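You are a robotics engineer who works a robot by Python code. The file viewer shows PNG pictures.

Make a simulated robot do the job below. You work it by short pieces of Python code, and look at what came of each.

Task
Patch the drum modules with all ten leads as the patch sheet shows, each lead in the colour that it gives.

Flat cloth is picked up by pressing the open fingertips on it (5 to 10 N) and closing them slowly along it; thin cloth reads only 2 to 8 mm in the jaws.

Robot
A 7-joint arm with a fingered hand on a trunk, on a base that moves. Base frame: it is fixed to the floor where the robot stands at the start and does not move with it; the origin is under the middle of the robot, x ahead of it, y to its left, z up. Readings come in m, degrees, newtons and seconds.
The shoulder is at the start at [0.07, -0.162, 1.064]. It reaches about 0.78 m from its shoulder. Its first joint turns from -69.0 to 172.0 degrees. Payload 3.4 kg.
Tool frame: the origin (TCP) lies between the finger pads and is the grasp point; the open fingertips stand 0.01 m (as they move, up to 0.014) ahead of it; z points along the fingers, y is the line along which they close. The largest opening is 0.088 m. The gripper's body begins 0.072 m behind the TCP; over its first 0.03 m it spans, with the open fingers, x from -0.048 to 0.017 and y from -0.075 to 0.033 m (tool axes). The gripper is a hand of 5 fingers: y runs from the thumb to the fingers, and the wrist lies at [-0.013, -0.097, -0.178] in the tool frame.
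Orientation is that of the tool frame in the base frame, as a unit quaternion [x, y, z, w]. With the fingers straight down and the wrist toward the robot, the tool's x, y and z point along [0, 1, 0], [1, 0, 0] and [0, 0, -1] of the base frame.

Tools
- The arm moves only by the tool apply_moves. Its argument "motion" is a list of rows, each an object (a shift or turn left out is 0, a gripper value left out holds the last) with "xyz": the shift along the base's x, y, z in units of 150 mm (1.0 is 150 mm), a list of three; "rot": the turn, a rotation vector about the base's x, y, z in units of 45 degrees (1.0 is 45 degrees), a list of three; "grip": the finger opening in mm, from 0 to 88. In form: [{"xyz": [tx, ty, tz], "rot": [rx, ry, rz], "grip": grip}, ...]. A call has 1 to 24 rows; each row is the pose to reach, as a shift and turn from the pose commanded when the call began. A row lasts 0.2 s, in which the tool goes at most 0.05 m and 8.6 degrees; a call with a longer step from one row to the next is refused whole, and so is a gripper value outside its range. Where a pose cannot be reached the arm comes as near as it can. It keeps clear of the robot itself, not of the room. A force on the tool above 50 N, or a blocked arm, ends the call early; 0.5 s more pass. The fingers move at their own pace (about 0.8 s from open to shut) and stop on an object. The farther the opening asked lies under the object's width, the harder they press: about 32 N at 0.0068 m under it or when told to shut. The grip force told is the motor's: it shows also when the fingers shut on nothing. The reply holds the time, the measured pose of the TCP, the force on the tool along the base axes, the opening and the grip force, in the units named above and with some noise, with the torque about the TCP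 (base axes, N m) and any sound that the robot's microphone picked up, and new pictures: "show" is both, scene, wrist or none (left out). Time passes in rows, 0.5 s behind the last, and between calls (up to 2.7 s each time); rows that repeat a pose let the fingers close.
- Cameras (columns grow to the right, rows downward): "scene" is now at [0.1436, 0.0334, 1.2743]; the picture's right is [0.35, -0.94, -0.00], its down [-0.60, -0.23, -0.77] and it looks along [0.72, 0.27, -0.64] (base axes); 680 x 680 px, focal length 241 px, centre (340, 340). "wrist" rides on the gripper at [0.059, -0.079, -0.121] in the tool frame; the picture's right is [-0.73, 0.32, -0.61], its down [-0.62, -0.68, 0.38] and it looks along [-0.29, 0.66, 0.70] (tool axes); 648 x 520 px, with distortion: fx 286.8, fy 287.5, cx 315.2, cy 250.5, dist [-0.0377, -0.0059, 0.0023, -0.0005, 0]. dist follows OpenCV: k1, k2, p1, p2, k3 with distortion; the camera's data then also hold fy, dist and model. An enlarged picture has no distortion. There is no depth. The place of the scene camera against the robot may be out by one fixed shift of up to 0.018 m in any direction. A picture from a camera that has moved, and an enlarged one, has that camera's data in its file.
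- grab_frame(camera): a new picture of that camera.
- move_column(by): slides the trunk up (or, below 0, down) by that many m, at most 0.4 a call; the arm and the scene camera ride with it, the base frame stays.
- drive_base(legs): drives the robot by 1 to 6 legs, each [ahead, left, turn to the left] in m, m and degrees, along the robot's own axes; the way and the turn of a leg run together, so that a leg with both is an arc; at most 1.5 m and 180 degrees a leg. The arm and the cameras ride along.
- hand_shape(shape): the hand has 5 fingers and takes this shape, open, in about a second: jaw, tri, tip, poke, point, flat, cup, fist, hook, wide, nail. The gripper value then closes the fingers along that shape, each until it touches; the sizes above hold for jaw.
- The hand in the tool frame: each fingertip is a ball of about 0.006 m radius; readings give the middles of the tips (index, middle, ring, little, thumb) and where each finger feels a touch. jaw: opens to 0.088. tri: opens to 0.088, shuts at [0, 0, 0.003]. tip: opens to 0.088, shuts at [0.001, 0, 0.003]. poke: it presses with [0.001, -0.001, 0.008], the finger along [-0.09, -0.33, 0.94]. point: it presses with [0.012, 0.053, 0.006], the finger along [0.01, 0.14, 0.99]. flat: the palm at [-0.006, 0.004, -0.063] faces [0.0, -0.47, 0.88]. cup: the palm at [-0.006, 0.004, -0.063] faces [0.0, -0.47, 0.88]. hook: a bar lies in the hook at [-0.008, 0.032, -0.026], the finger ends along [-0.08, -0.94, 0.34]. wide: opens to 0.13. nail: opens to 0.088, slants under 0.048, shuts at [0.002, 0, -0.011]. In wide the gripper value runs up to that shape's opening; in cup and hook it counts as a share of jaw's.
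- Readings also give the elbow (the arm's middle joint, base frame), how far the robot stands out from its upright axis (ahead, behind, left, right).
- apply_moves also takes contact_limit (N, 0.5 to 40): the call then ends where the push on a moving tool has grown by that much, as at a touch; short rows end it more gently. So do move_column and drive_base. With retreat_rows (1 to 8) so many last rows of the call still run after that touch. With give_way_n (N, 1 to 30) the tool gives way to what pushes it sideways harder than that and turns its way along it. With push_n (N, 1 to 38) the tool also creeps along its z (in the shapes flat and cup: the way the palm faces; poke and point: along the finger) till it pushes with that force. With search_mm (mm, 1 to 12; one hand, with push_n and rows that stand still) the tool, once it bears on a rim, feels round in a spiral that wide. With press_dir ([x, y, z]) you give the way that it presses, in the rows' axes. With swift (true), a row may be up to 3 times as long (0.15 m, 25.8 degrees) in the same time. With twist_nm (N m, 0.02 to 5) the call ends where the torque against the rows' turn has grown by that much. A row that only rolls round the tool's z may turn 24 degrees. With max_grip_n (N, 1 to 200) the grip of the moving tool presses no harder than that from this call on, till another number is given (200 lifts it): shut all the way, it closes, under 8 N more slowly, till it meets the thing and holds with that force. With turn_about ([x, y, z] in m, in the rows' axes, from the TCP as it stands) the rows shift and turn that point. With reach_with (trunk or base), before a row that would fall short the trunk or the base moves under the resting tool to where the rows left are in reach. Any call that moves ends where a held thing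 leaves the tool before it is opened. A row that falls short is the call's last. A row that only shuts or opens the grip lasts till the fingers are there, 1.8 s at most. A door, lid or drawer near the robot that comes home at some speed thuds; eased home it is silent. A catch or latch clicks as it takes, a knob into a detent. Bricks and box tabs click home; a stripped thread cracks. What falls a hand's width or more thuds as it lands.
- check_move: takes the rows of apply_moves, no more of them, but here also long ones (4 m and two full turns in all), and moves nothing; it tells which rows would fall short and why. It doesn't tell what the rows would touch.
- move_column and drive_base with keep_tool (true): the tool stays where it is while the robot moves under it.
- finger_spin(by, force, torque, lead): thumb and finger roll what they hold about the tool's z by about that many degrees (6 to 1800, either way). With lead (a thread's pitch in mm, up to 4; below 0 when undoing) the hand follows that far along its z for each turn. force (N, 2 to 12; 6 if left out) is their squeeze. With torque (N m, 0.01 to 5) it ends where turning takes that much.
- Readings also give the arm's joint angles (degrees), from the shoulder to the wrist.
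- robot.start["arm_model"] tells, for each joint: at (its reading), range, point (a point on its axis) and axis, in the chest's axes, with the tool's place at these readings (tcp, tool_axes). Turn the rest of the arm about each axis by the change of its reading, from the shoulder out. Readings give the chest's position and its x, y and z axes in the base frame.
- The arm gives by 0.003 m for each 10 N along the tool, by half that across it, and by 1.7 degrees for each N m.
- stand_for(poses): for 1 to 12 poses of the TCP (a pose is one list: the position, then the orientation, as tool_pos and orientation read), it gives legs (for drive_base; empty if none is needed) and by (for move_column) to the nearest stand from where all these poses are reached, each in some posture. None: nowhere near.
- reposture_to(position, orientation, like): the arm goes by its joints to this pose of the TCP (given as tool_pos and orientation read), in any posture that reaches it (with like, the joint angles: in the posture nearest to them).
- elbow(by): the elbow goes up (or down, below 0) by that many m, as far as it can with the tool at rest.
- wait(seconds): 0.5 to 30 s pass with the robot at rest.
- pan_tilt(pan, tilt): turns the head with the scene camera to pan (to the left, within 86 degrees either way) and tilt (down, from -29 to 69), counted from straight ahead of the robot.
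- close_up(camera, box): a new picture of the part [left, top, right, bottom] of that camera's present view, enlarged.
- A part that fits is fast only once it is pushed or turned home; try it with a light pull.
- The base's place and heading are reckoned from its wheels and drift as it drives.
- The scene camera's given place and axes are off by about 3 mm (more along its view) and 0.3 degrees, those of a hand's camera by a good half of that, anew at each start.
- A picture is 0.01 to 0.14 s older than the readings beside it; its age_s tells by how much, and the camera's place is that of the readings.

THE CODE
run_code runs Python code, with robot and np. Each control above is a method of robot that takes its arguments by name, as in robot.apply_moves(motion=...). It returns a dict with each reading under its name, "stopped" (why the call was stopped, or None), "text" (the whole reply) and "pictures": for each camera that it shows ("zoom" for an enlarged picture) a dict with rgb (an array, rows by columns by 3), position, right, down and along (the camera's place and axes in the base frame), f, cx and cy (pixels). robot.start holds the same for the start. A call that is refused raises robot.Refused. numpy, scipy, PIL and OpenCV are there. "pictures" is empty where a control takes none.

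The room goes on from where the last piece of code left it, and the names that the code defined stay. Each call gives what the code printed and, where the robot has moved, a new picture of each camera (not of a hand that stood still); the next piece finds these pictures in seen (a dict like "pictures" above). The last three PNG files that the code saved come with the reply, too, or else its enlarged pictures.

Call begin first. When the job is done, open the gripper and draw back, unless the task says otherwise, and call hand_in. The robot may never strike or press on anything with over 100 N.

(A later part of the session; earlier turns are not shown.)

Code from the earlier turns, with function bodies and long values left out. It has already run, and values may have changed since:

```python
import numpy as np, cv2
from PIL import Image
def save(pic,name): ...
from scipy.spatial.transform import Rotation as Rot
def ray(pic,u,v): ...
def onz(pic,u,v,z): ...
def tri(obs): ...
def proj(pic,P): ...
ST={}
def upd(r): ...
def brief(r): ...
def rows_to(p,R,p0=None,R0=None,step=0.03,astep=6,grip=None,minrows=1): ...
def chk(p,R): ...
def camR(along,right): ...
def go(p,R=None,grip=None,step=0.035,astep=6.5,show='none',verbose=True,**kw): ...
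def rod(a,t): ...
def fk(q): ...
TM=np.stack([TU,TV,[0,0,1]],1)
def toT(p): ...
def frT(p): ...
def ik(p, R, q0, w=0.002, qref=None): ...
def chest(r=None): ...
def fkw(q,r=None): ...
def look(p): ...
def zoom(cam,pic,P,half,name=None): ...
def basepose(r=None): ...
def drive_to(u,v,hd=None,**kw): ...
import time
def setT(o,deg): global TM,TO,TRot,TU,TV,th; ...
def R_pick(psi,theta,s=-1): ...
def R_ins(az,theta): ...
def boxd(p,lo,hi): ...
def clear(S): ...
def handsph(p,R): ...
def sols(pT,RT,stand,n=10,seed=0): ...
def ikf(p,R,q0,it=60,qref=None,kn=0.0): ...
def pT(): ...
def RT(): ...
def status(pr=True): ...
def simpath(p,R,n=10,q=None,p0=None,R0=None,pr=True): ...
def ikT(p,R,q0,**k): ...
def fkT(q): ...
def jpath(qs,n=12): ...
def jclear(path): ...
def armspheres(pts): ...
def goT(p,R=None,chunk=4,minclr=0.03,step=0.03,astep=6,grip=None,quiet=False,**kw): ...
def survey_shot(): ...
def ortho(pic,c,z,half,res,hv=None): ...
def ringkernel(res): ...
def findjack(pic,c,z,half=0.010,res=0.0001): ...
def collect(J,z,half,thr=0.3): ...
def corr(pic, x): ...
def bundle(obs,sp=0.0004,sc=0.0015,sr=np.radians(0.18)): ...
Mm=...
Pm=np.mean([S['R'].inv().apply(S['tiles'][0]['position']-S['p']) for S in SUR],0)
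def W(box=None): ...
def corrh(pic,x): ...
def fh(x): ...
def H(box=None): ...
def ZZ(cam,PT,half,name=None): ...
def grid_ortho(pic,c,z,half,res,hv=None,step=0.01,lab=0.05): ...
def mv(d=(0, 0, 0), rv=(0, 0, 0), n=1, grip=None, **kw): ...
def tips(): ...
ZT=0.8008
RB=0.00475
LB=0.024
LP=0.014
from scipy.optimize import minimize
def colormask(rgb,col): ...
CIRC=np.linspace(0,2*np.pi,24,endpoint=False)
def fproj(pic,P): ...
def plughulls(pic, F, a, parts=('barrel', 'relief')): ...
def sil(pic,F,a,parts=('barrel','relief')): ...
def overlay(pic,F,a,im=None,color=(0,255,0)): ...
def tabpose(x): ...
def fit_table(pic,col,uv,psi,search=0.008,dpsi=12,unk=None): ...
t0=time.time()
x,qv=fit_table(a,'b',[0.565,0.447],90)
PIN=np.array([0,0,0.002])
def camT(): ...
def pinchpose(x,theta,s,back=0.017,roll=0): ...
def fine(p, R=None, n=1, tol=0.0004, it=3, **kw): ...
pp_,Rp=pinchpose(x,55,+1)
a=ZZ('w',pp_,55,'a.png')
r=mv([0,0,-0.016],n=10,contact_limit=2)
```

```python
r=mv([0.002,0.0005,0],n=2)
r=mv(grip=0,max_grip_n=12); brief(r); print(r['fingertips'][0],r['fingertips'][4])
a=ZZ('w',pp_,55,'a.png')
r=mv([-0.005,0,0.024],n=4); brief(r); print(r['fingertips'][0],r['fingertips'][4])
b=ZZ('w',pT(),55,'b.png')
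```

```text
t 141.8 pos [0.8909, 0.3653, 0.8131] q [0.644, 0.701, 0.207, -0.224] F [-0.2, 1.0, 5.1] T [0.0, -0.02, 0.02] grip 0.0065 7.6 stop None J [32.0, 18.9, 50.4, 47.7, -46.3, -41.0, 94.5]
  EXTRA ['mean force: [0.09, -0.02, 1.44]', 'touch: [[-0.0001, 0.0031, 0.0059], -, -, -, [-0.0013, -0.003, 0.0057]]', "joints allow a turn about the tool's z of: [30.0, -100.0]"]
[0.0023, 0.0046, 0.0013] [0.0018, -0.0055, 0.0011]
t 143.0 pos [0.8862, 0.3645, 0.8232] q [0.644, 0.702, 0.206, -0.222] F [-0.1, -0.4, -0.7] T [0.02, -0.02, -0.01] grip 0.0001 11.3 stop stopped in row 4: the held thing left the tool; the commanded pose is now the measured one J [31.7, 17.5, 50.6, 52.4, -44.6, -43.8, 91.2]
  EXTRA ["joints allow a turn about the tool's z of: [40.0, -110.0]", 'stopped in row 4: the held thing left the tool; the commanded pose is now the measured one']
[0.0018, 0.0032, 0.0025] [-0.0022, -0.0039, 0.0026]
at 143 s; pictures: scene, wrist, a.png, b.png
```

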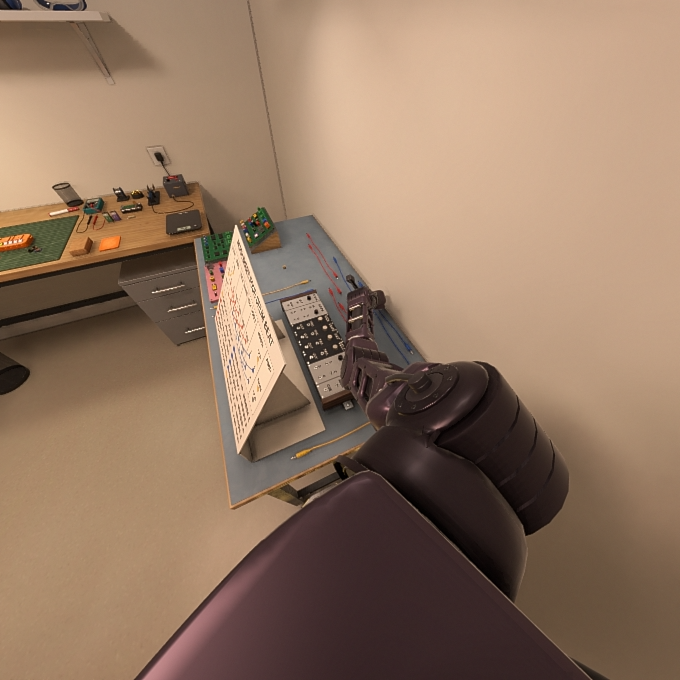

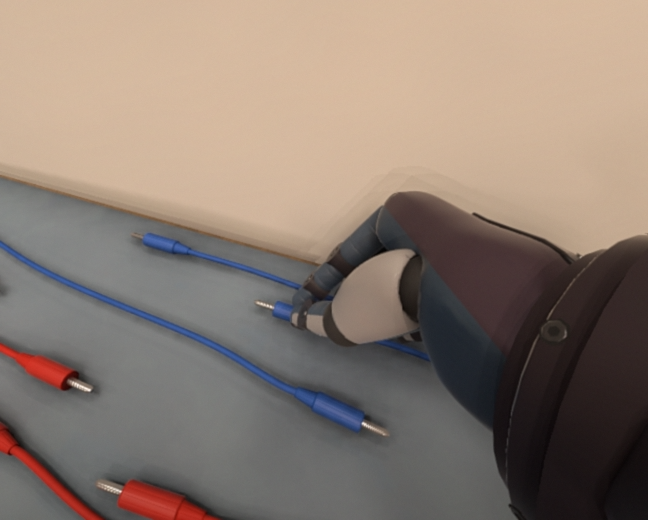

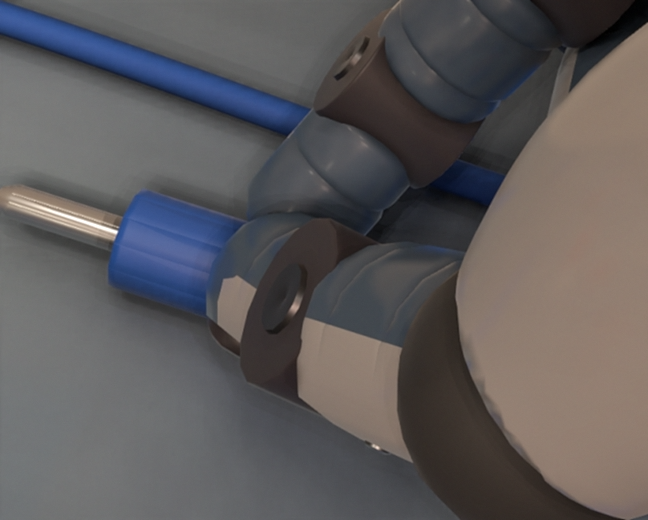

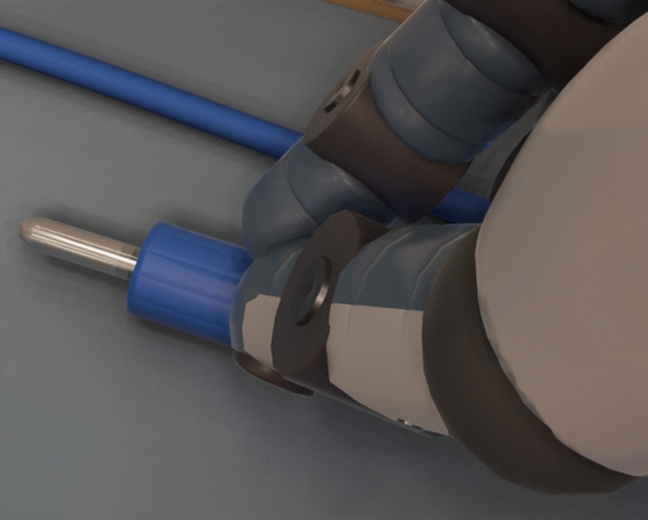

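```python
mv(grip=18); goT([0.53,0.385,0.87],Rp)
r=upd(robot.hand_shape(shape='nail')); r=mv(grip=20); brief(r); print(r['fingertips'])
a=ZZ('w',[0.565,0.435,0.805],70)
x,qv=fit_table(a,'b',x[:2],90); print(x,qv)
Image.fromarray(overlay(a,*tabpose(x))).save('a.png')
b=ZZ('w',pT()+RT().apply([0,0,-0.011]),75,'b.png')
```

```text
TCP [0.5316 0.3851 0.8691] elbow [0.3074 0.044  0.9801] J [ 26.   7.  51.  81. -38. -58.  78.] 
   arm {'wall': 0.139, 'table': 0.112, 'case': 0.083, 'sheet': 0.031, 'lamp': 0.39} hand {'wall': 0.045, 'table': 0.061, 'case': 0.096, 'sheet': 0.175, 'lamp': 0.637}
t 148.2 pos [0.8633, 0.321, 0.8692] q [0.645, 0.703, 0.202, -0.223] F [-0.5, 0.2, 0.6] T [0.02, 0.01, -0.05] grip 0.0195 0.0 stop None J [25.9, 7.3, 51.2, 80.7, -37.7, -57.9, 78.0]
  EXTRA ['mean force: [-0.11, 0.08, -0.03]', "joints allow a turn about the tool's z of: [140.0, -360.0]"]
[[0.0019, 0.0142, -0.0106], [-0.0075, -0.0028, -0.0398], [-0.0214, -0.0071, -0.047], [-0.0307, -0.0065, -0.0521], [0.0019, -0.0164, -0.0117]]
[ 0.5624  0.4434 89.9897] 0.9164897854729477
at 148 s; pictures: scene, wrist, a.png, b.png
```

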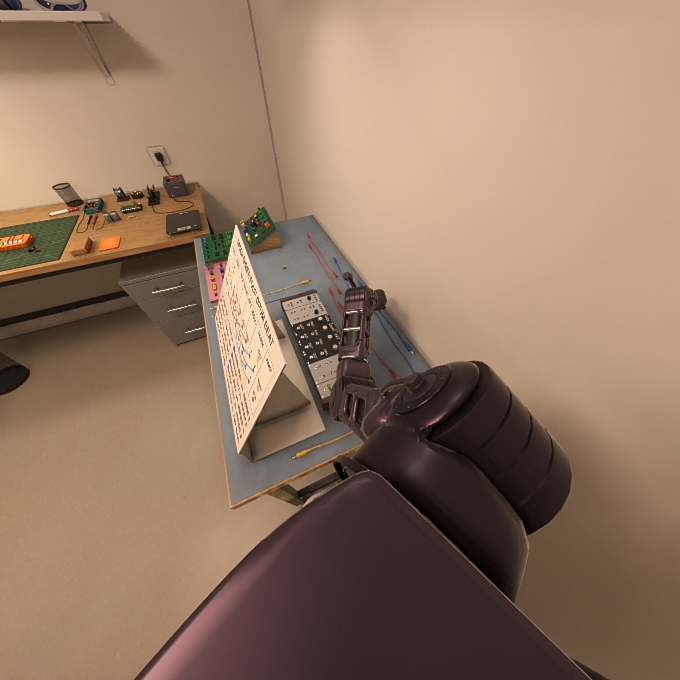

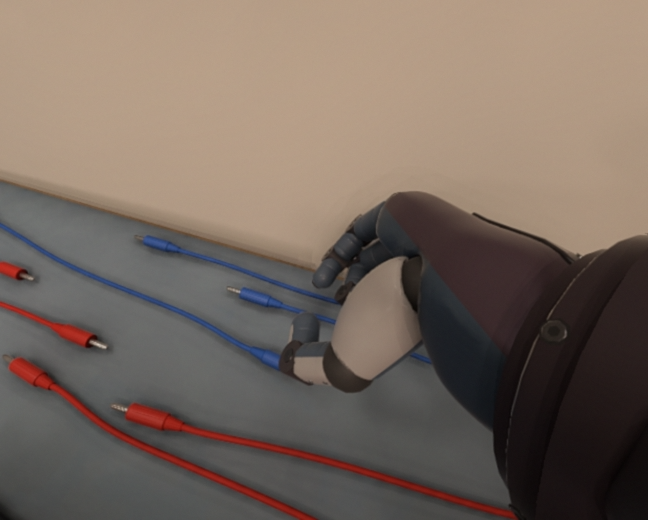

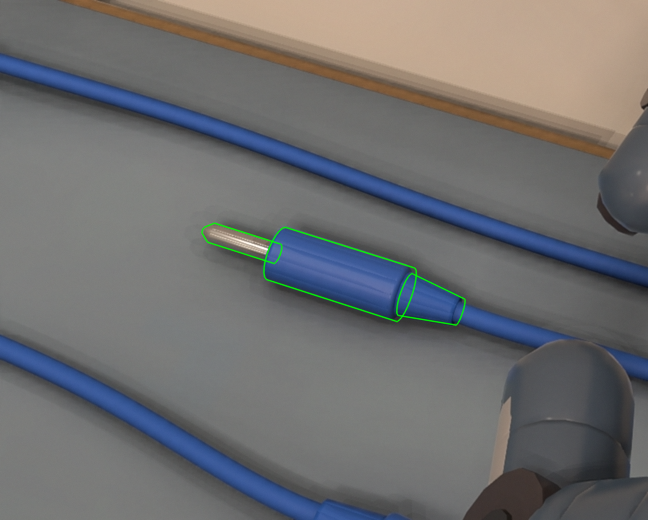

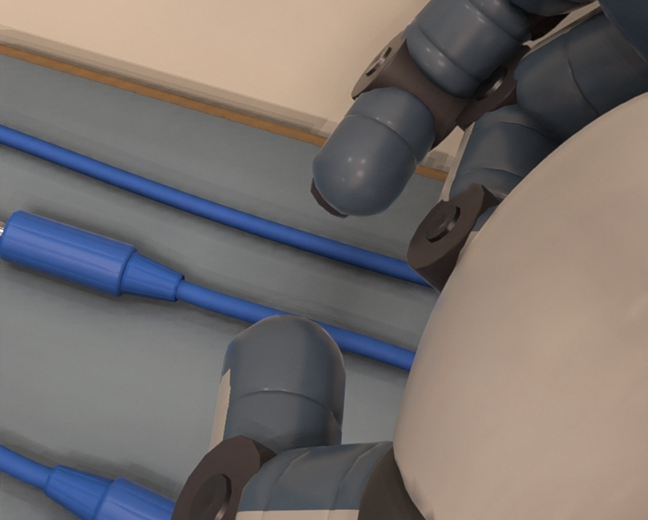

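```python
r=upd(robot.elbow(by=-0.02)); brief(r); status()
r=upd(robot.elbow(by=0.008)); brief(r); status()
```

```text
t 149.1 pos [0.8611, 0.3205, 0.8698] q [0.646, 0.702, 0.202, -0.222] F [0.6, 0.1, 0.1] T [0.01, -0.03, 0.03] grip 0.0205 0.0 stop None J [20.6, 12.3, 42.2, 80.7, -33.0, -63.0, 86.0]
TCP [0.5293 0.385  0.8698] elbow [0.3383 0.0312 0.9741] J [ 21.  12.  42.  81. -33. -63.  86.] 
   arm {'wall': 0.14, 'table': 0.106, 'case': 0.082, 'sheet': 0.064, 'lamp': 0.39} hand {'wall': 0.047, 'table': 0.062, 'case': 0.095, 'sheet': 0.172, 'lamp': 0.636}
t 149.9 pos [0.8616, 0.3206, 0.8698] q [0.646, 0.702, 0.201, -0.222] F [-0.2, -1.0, 0.5] T [0.0, 0.03, -0.02] grip 0.0205 0.1 stop None J [23.9, 9.1, 47.9, 80.7, -36.0, -59.9, 80.8]
TCP [0.5298 0.3851 0.8698] elbow [0.3189 0.0392 0.9772] J [ 24.   9.  48.  81. -36. -60.  81.] 
   arm {'wall': 0.139, 'table': 0.109, 'case': 0.082, 'sheet': 0.043, 'lamp': 0.39} hand {'wall': 0.047, 'table': 0.062, 'case': 0.096, 'sheet': 0.173, 'lamp': 0.636}
at 150 s; pictures: scene, wrist
```

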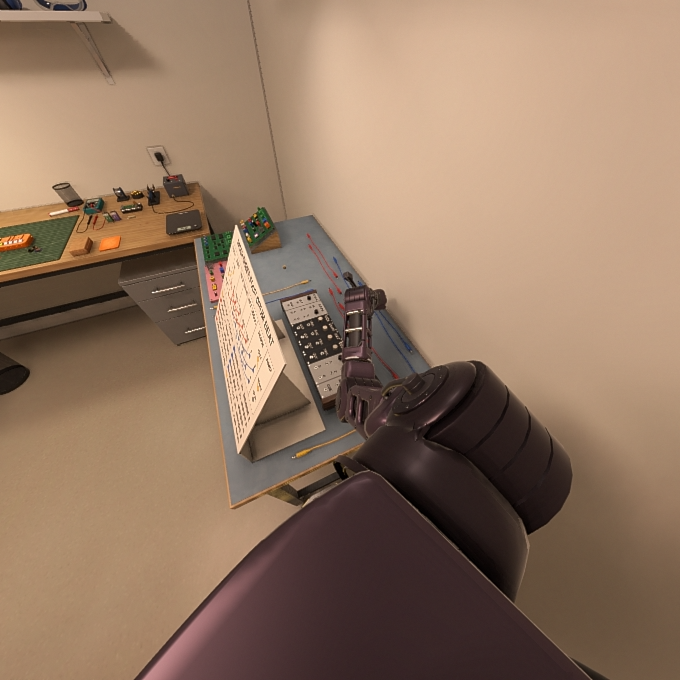

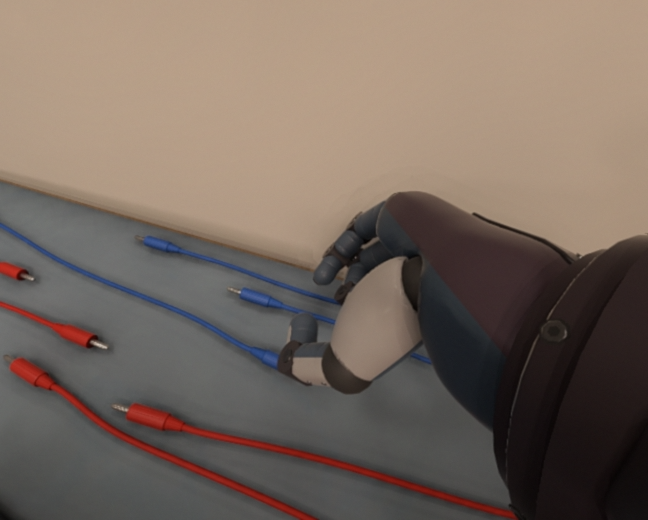

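```python
def goT(p,R=None,chunk=4,minclr=0.025,step=0.03,astep=6,grip=None,quiet=False,**kw):
    R=RT() if R is None else R
    for it in range(60):
        rows=rows_to(frT(p),TRot*R,step=step,astep=astep,grip=grip); last=len(rows)<=chunk
        r=upd(robot.apply_moves(motion=rows[:chunk],**kw))
        a,h=status(False); bad=r['stopped'] or 'out of reach' in r['text'] or 'leant' in r['text']
        if not bad and min(a['wall'],a['sheet'])<0.05 and not last:
            r=upd(robot.elbow(by=-0.03)); a,h=status(False)
        if bad or min(a.values())<minclr:
            print('HALT');brief(r);status(); raise RuntimeError('halt')
        if last: break
    if not quiet: status()
    return r
r=upd(robot.elbow(by=-0.02))
PIN=np.array([0.002,-0.0005,-0.011])
def pinchpose(x,theta,s,back=0.017,roll=0):
    ps=np.radians(x[2]); a=np.array([np.cos(ps),np.sin(ps),0]); R=R_pick(x[2],theta,s)
    if roll: R=Rot.from_rotvec(a*roll,degrees=True)*R
    c=np.array([x[0],x[1],ZT+0.006])-a*back
    return c-R.apply(PIN),R
pp_,Rp=pinchpose(x,58,+1); print(pp_)
mv(grip=17)
goT(pp_+[-0.004,0,0.025],Rp)
print(fine(pp_+[0,0,0.012],Rp,contact_limit=4)[0]-pp_)
r=mv([0,0,-0.016],n=10,contact_limit=2); brief(r); print(camT()[0]-pp_,tips())
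b=ZZ('w',pp_+Rp.apply(PIN),55,'b.png')
```

```text
[0.5629 0.4305 0.7964]
TCP [0.5588 0.4305 0.8214] elbow [0.3598 0.0874 1.0169] J [ 32.  20.  46.  49. -42. -46.  91.] 
   arm {'wall': 0.108, 'table': 0.121, 'case': 0.087, 'sheet': 0.072, 'lamp': 0.39} hand {'wall': 0.017, 'table': 0.014, 'case': 0.087, 'sheet': 0.204, 'lamp': 0.68}
[-0.0015  0.0018  0.0117]
t 157.7 pos [0.8875, 0.3698, 0.7971] q [0.637, 0.72, 0.183, -0.207] F [-0.9, -0.1, 0.7] T [0.0, 0.0, -0.02] grip 0.016 0.0 stop stopped in row 10: the force on the tool changed by as much as was asked; the commanded pose now lies on the row's line, as far along as the tool got J [33.5, 22.8, 45.3, 39.0, -45.6, -40.6, 97.0]
  EXTRA ["joints allow a turn about the tool's z of: [20.0, -90.0]", "stopped in row 10: the force on the tool changed by as much as was asked; the commanded pose now lies on the row's line, as far along as the tool got"]
[-0.0011  0.0007  0.001 ] [[0.5763 0.4272 0.8066]
 [0.5584 0.4038 0.8275]
 [0.5557 0.3882 0.8261]
 [0.5544 0.3767 0.8252]
 [0.5465 0.4274 0.8074]]
at 158 s; pictures: scene, wrist, b.png
```

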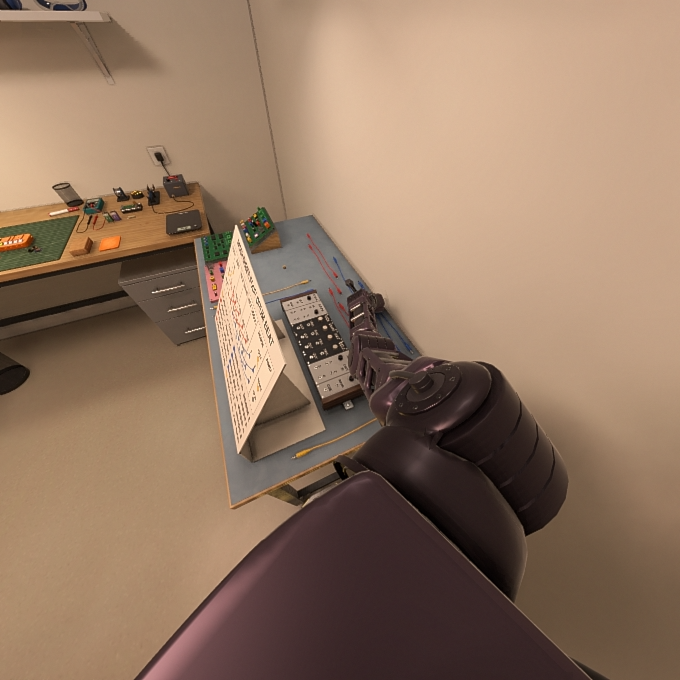

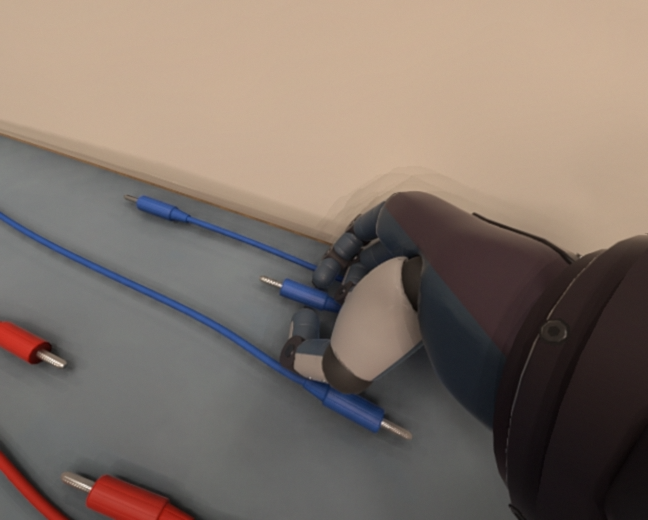

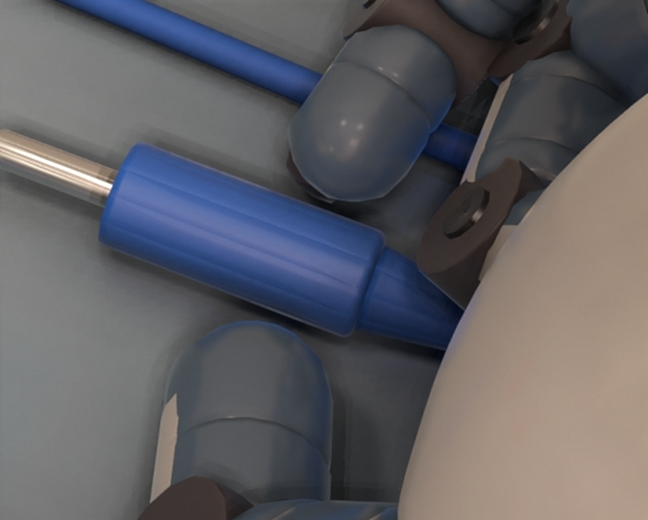

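```python
DN=[0,0,-1]
r=mv([0.001,0,0],n=1)
r=mv(n=3,push_n=3,press_dir=DN); brief(r); print(tips()[[0,4]])
r=mv(grip=0,max_grip_n=5,push_n=3,press_dir=DN); brief(r); print(r['fingertips'][0],r['fingertips'][4],tips()[[0,4]])
a=ZZ('w',pT()+RT().apply(PIN),55,'a.png')
r=mv([-0.004,0,0.024],n=3); brief(r); print(r['fingertips'][0],r['fingertips'][4])
b=ZZ('w',pT()+RT().apply(PIN),55,'b.png')
```

```text
t 159.4 pos [0.8887, 0.3698, 0.7975] q [0.637, 0.72, 0.183, -0.206] F [1.9, 0.3, 2.6] T [-0.08, -0.08, 0.03] grip 0.0172 0.1 stop None J [33.6, 23.0, 45.3, 38.4, -45.7, -40.3, 97.2]
  EXTRA ['mean force: [0.35, -0.24, 1.83]', "joints allow a turn about the tool's z of: [20.0, -90.0]"]
[[0.5775 0.4271 0.807 ]
 [0.5477 0.4272 0.8078]]
t 160.7 pos [0.8883, 0.37, 0.7974] q [0.637, 0.72, 0.183, -0.206] F [1.3, 0.3, 3.0] T [-0.06, -0.02, 0.05] grip 0.0055 5.2 stop None J [33.6, 23.0, 45.3, 38.4, -45.7, -40.3, 97.2]
  EXTRA ['touch: [[0.0014, 0.004, -0.0088], -, -, -, [0.0014, -0.0063, -0.0092]]', "joints allow a turn about the tool's z of: [20.0, -90.0]"]
[0.003, 0.0073, -0.0096] [0.0025, -0.0105, -0.0115] [[0.5693 0.4286 0.8071]
 [0.5515 0.427  0.8085]]
t 161.9 pos [0.8834, 0.369, 0.8199] q [0.636, 0.72, 0.183, -0.208] F [-0.1, 0.4, -0.5] T [0.0, 0.0, 0.0] grip 0.0054 4.8 stop None J [32.2, 20.3, 46.3, 48.7, -41.5, -45.9, 90.2]
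  EXTRA ['touch: [[0.002, 0.0044, -0.0088], -, -, -, [0.0022, -0.0059, -0.0085]]', "joints allow a turn about the tool's z of: [30.0, -100.0]"]
[0.003, 0.0073, -0.0096] [0.0025, -0.0105, -0.0115]
at 162 s; pictures: scene, wrist, a.png, b.png
```

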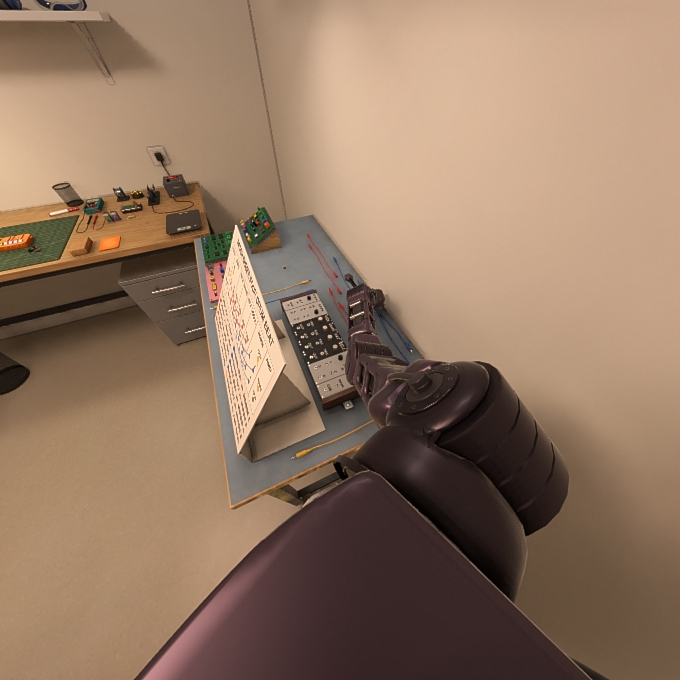

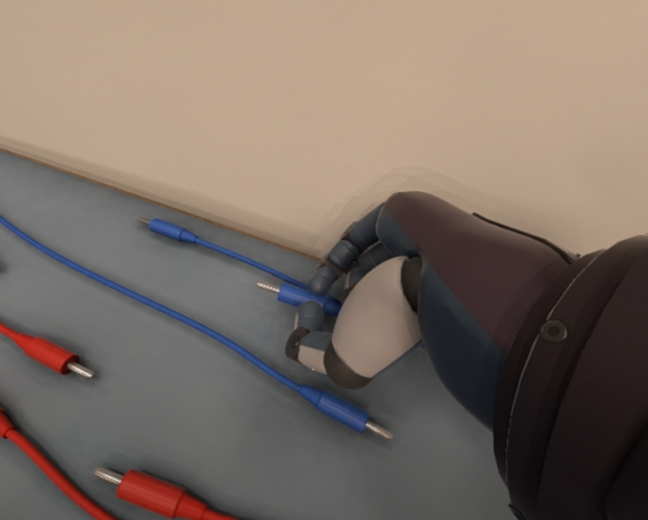

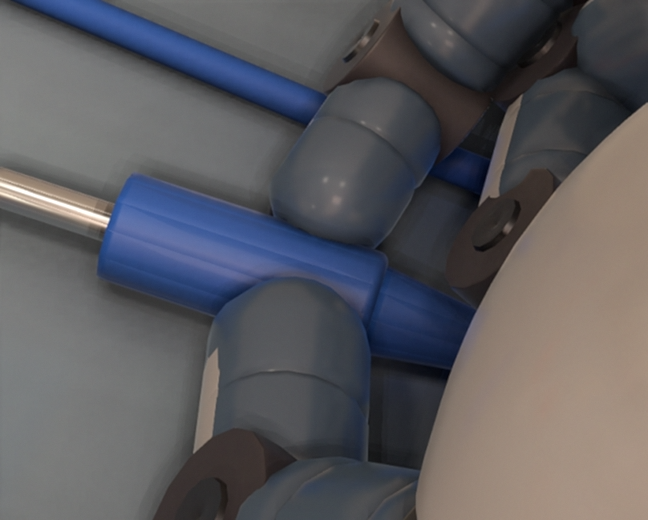

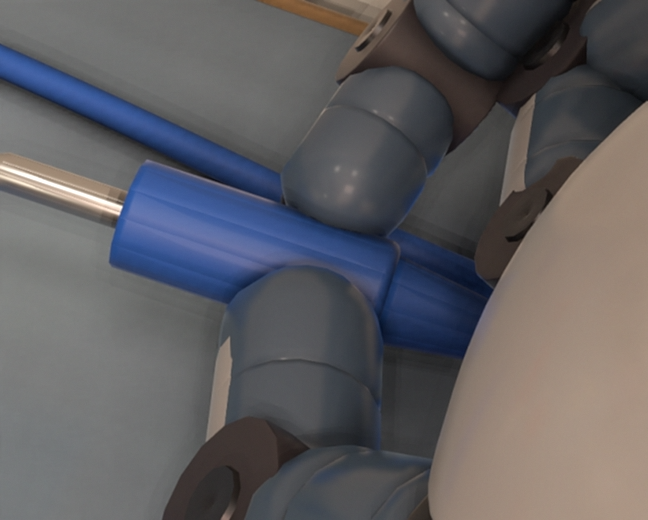

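```python
BOX=[240,250,360,346]
h1=W(BOX); save(h1,'a.png')
r=mv(grip=0,max_grip_n=12); brief(r); print(r['fingertips'][0],r['fingertips'][4])
r=upd(robot.wait(seconds=3)); brief(r)
h2=W(BOX); save(h2,'b.png')
```

```text
t 162.5 pos [0.8834, 0.3691, 0.8199] q [0.636, 0.72, 0.183, -0.208] F [1.0, -0.2, 0.7] T [-0.04, 0.0, -0.03] grip 0.0048 5.4 stop None J [32.2, 20.3, 46.3, 48.6, -41.5, -45.8, 90.2]
  EXTRA ['mean force: [-0.03, -0.28, 0.05]', 'touch: [[0.0037, 0.004, -0.0069], -, -, -, [0.0036, -0.0066, -0.0077]]', "joints allow a turn about the tool's z of: [30.0, -100.0]"]
[0.0045, 0.0075, -0.0095] [0.0025, -0.0105, -0.0115]
t 165.5 pos [0.8834, 0.3692, 0.8199] q [0.636, 0.72, 0.183, -0.208] F [-1.1, 0.2, -0.1] T [0.0, 0.0, -0.05] grip 0.0034 8.6 stop None J [32.2, 20.3, 46.3, 48.6, -41.5, -45.8, 90.2]
  EXTRA ['mean force: [-0.08, -0.04, 0.06]', 'touch: [[0.0022, 0.004, -0.0092], -, -, -, [0.0014, -0.0063, -0.0091]]']
at 166 s; pictures: scene, wrist, a.png, b.png
```

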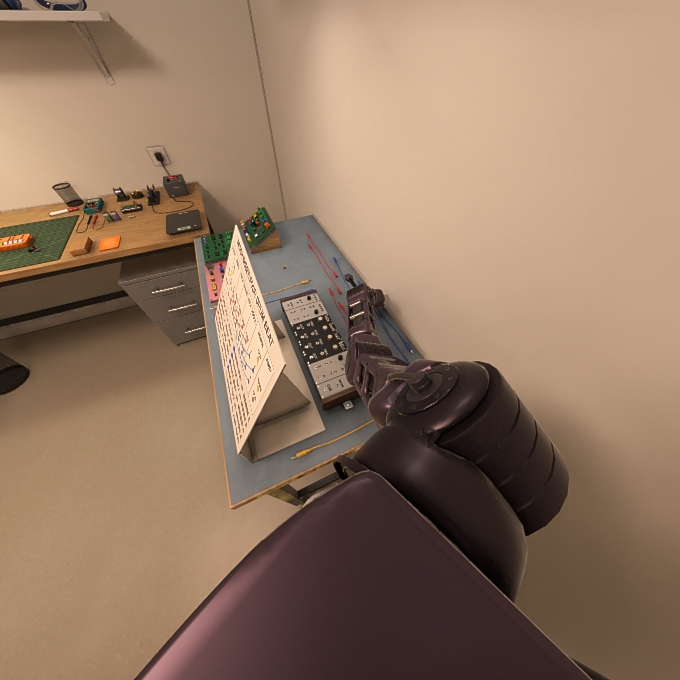

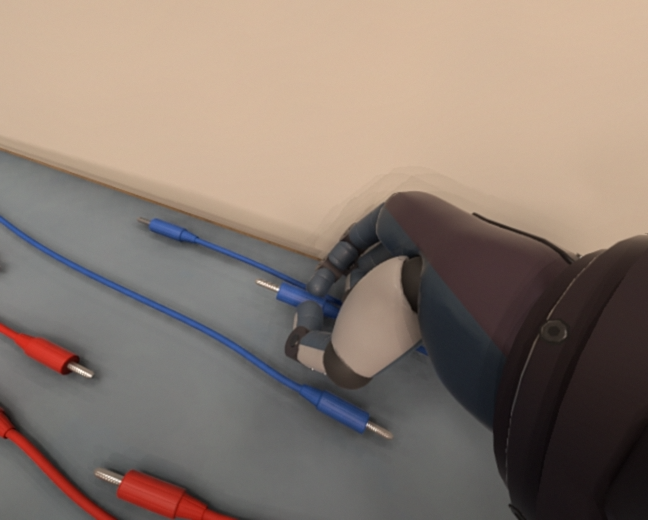

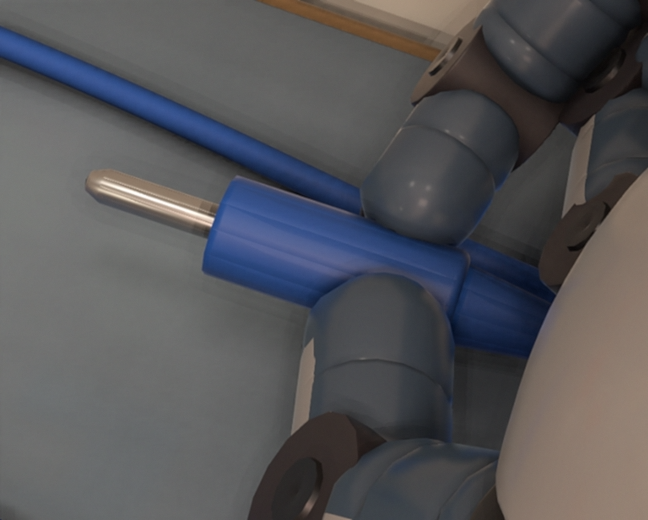

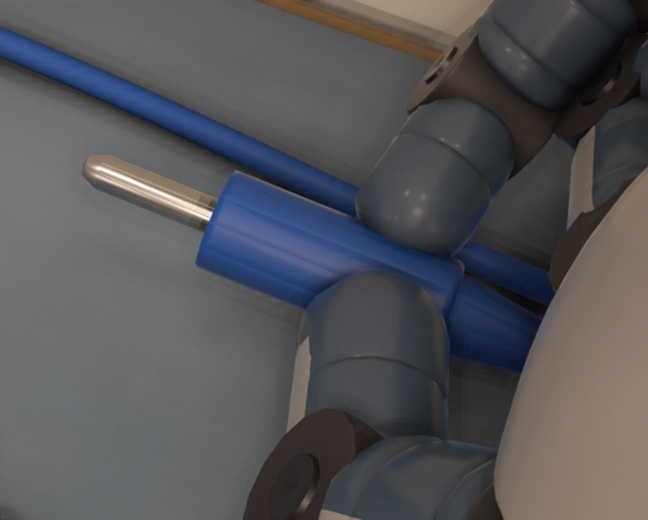

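```python
goT([0.52,0.40,0.88],Rp)
r=upd(robot.move_column(by=0.2)); brief(r); status()
s=look(frT([0.45,0.35,0.9])); ZZ('h',[0.5,0.3,0.9],90,'a.png'); save(W(BOX),'b.png')
```

```text
TCP [0.5197 0.3999 0.8805] elbow [0.3162 0.0568 0.988 ] J [ 28.  10.  46.  78. -38. -63.  78.] 
   arm {'wall': 0.146, 'table': 0.12, 'case': 0.089, 'sheet': 0.037, 'lamp': 0.39} hand {'wall': 0.056, 'table': 0.073, 'case': 0.099, 'sheet': 0.166, 'lamp': 0.62}
t 169.8 pos [0.8513, 0.3353, 1.0794] q [0.639, 0.718, 0.183, -0.206] F [0.7, 0.8, -1.0] T [0.03, 0.0, 0.0] grip 0.0002 8.1 stop the held thing left the tool; the commanded pose is now the measured one J [27.7, 10.0, 46.5, 78.3, -37.5, -62.7, 78.1]
  EXTRA ['heard: thud', 'stopped: the held thing left the tool; the commanded pose is now the measured one']
TCP [0.5213 0.4009 1.0794] elbow [0.3165 0.0576 1.1862] J [ 28.  10.  46.  78. -38. -63.  78.] 
   arm {'wall': 0.146, 'table': 0.318, 'case': 0.28, 'sheet': 0.043, 'lamp': 0.203} hand {'wall': 0.055, 'table': 0.272, 'case': 0.25, 'sheet': 0.18, 'lamp': 0.421}
at 171 s; pictures: scene, wrist, a.png, b.png
```

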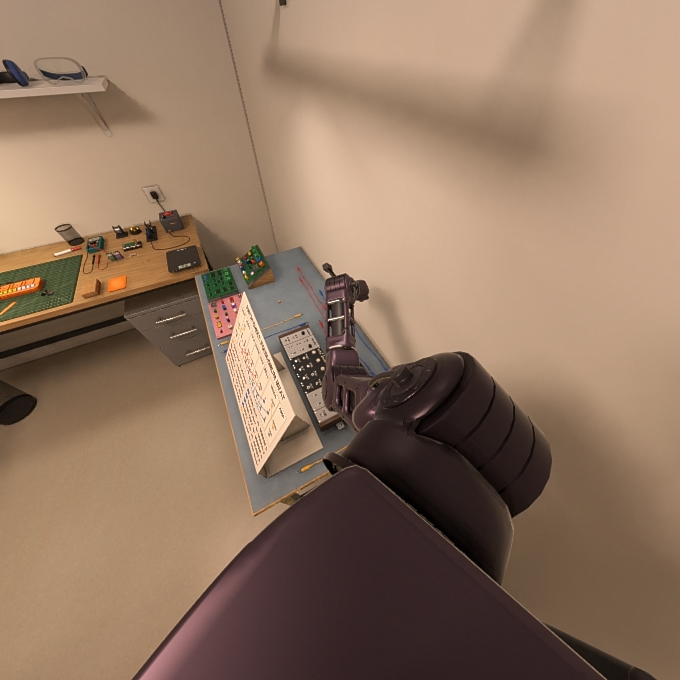

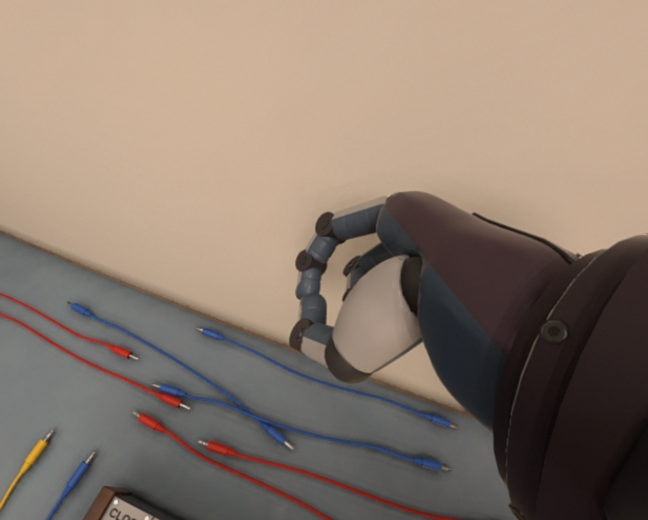

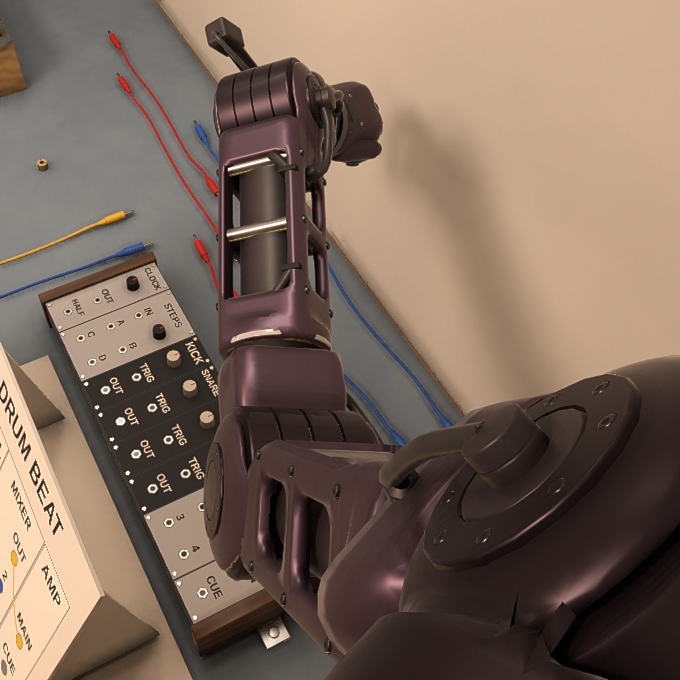

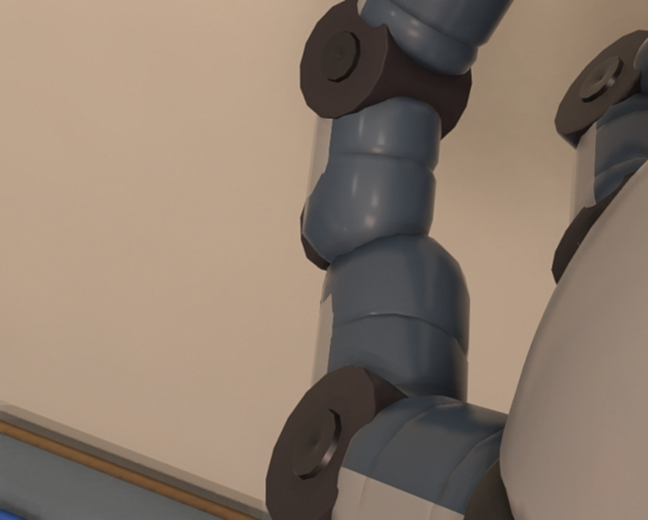

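```python
mv(grip=18,max_grip_n=5)
def simseq(seq):
    q=np.array(ST['r']['joint angles']); p0,R0=pT(),RT(); ok=True
    for p,R in seq:
        q,wa,wh,e=simpath(p,R,q=q,p0=p0,R0=R0,pr=False); p0,R0=np.array(p),R
        print(np.array(p),q.round(),'err',round(e,4),'arm',{k:v for k,v in wa.items() if v<0.08},'hand',{k:v for k,v in wh.items() if v<0.04})
        ok&=e<0.002 and min(wa.values())>0.02
    return ok
seq=[([0.46,0.30,1.0],R_pick(130,75,+1)),([0.45,0.15,0.93],R_pick(0,85,-1)),([0.50,0.07,0.88],R_pick(-3,42,-1)),([0.52,0.045,0.80],R_pick(-3,42,-1))]
simseq(seq)
```

```text
[0.46 0.3  1.  ] [  2.   8.  39.  95.  -6. -64.  42.] err 0.0 arm {'sheet': 0.045} hand {}
[0.45 0.15 0.93] [-32.  17.  23. 104.  16. -43.  10.] err 0.0 arm {} hand {}
[0.5  0.07 0.88] [-22. -14.  39.  89. -67. -25.  24.] err 0.0 arm {} hand {}
[0.52  0.045 0.8  ] [ -19.   -3.   32.   58. -102.  -28.   73.] err 0.0 arm {} hand {'table': -0.006}
at 172 s; pictures: scene, wrist
```

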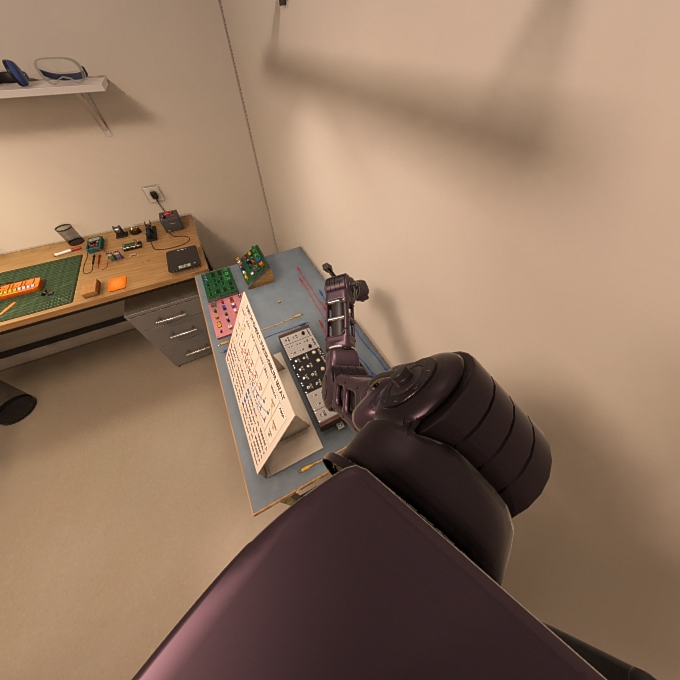

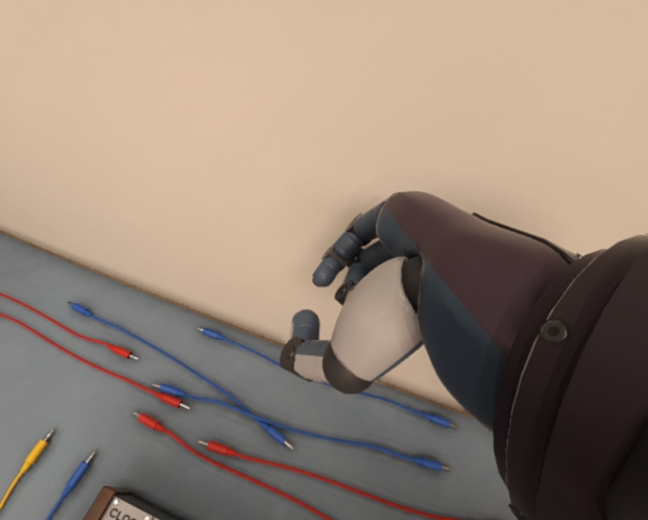

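```python
for p,R in seq[:2]: goT(p,R,chunk=3)
a=ZZ('w',[0.52,0.045,0.805],100,'b.png')
goT([0.50,0.045,0.87],R_pick(-3,55,-1),chunk=3)
a=ZZ('w',[0.52,0.045,0.805],80,'a.png')
```

```text
TCP [0.4596 0.3002 1.0013] elbow [ 0.38   -0.0662  1.1468] J [ -1.  13.  33.  95.  -5. -65.  49.] 
   arm {'wall': 0.148, 'table': 0.285, 'case': 0.263, 'sheet': 0.129, 'lamp': 0.202} hand {'wall': 0.094, 'table': 0.193, 'case': 0.155, 'sheet': 0.146, 'lamp': 0.476}
TCP [0.4509 0.1491 0.9282] elbow [ 0.4881 -0.1914  1.2001] J [-35.  24.  18. 103.  13. -40.  20.] 
   arm {'wall': 0.059, 'table': 0.263, 'case': 0.233, 'sheet': 0.193, 'lamp': 0.202} hand {'wall': 0.12, 'table': 0.12, 'case': 0.088, 'sheet': 0.148, 'lamp': 0.539}
TCP [0.4984 0.0455 0.8724] elbow [ 0.4035 -0.2579  1.1854] J [-37.   4.  18.  93. -46. -36.  40.] 
   arm {'wall': 0.144, 'table': 0.186, 'case': 0.211, 'sheet': 0.179, 'lamp': 0.201} hand {'wall': 0.099, 'table': 0.065, 'case': 0.099, 'sheet': 0.17, 'lamp': 0.622}
at 181 s; pictures: scene, wrist, b.png, a.png
```

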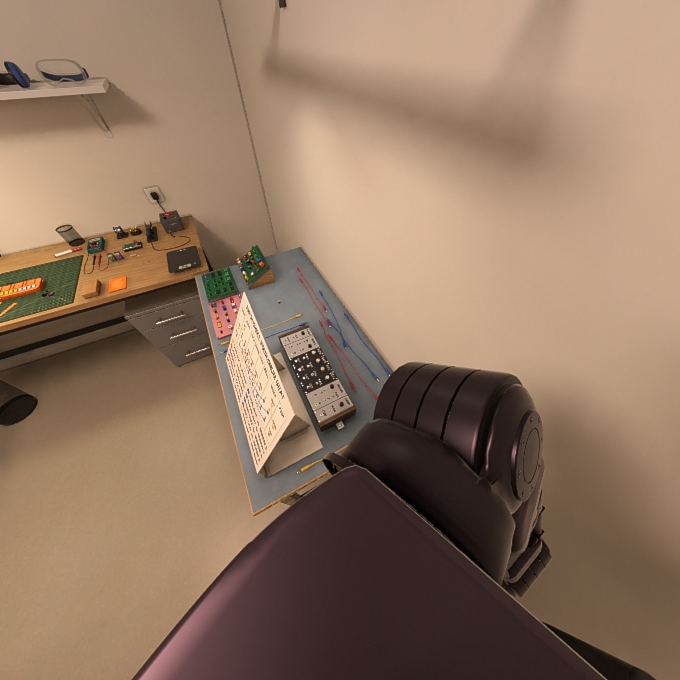

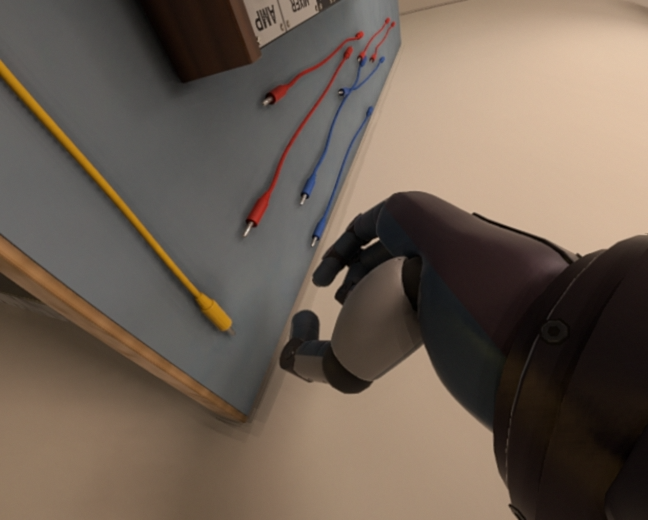

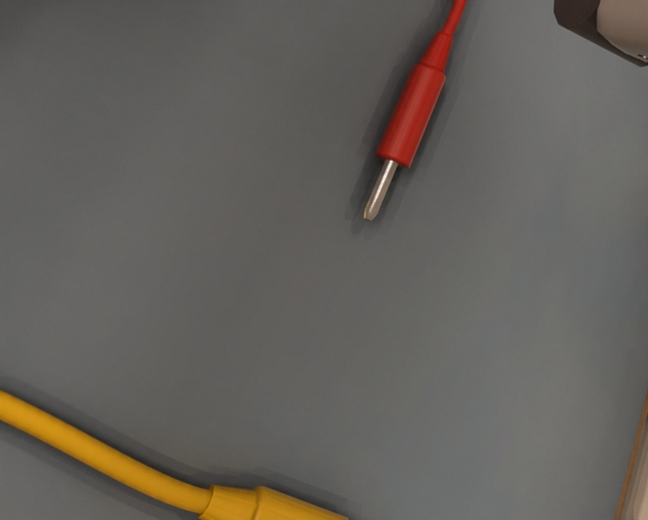

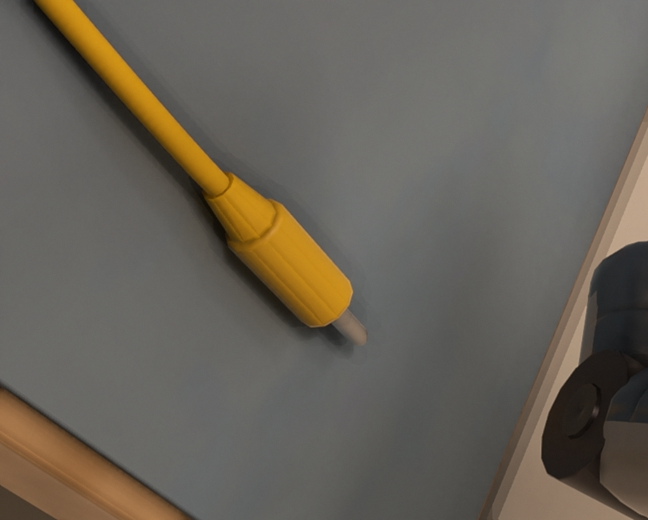

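```python
g=toT(onz(a,330,303,ZT+RB)); x,qv=fit_table(a,'y',g[:2],0); print(x,qv)
Image.fromarray(overlay(a,*tabpose(x))).save('a.png')
pp_,Rp=pinchpose(x,43,-1,back=0.016); print(pp_)
goT(pp_+[0,0,0.03],Rp)
print(fine(pp_+[0,0,0.012],Rp,contact_limit=4)[0]-pp_)
a=W(BOX); a=ZZ('w',[x[0],x[1],0.805],60); Image.fromarray(overlay(a,*tabpose(x))).save('b.png')
r=mv([0,0,-0.018],n=12,contact_limit=2); brief(r); print(camT()[0]-pp_,tips())
save(W(BOX),'c.png')
```

```text
[0.5238 0.0391 0.8332] 0.9351333121169535
[0.5172 0.0395 0.8008]
TCP [0.5179 0.0394 0.832 ] elbow [ 0.4132 -0.22    1.1699] J [-31.   9.   8.  73. -72. -41.  64.] 
   arm {'wall': 0.134, 'table': 0.128, 'case': 0.18, 'sheet': 0.182, 'lamp': 0.203} hand {'wall': 0.09, 'table': 0.025, 'case': 0.088, 'sheet': 0.181, 'lamp': 0.684}
[0.0014 0.0007 0.0111]
t 187.3 pos [0.8887, -0.0238, 0.8007] q [-0.062, 0.914, 0.027, 0.401] F [-0.6, 0.0, 1.8] T [0.01, -0.01, 0.01] grip 0.0181 0.2 stop stopped in row 10: the force on the tool changed by as much as was asked; the commanded pose now lies on the row's line, as far along as the tool got J [-25.4, 11.9, 1.1, 59.0, -78.2, -43.6, 76.8]
  EXTRA ['touch: [[0.0048, 0.012, -0.0038], -, -, -, [0.0057, -0.0123, -0.0052]]', "joints allow a turn about the tool's z of: [40.0, -160.0]", "stopped in row 10: the force on the tool changed by as much as was asked; the commanded pose now lies on the row's line, as far along as the tool got"]
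[-0.0007  0.0011 -0.0005] [[0.5081 0.0552 0.8057]
 [0.4929 0.0371 0.8338]
 [0.4973 0.0339 0.8475]
 [0.5001 0.0333 0.8592]
 [0.5077 0.025  0.8075]]
at 187 s; pictures: scene, wrist, a.png, b.png, c.png
```

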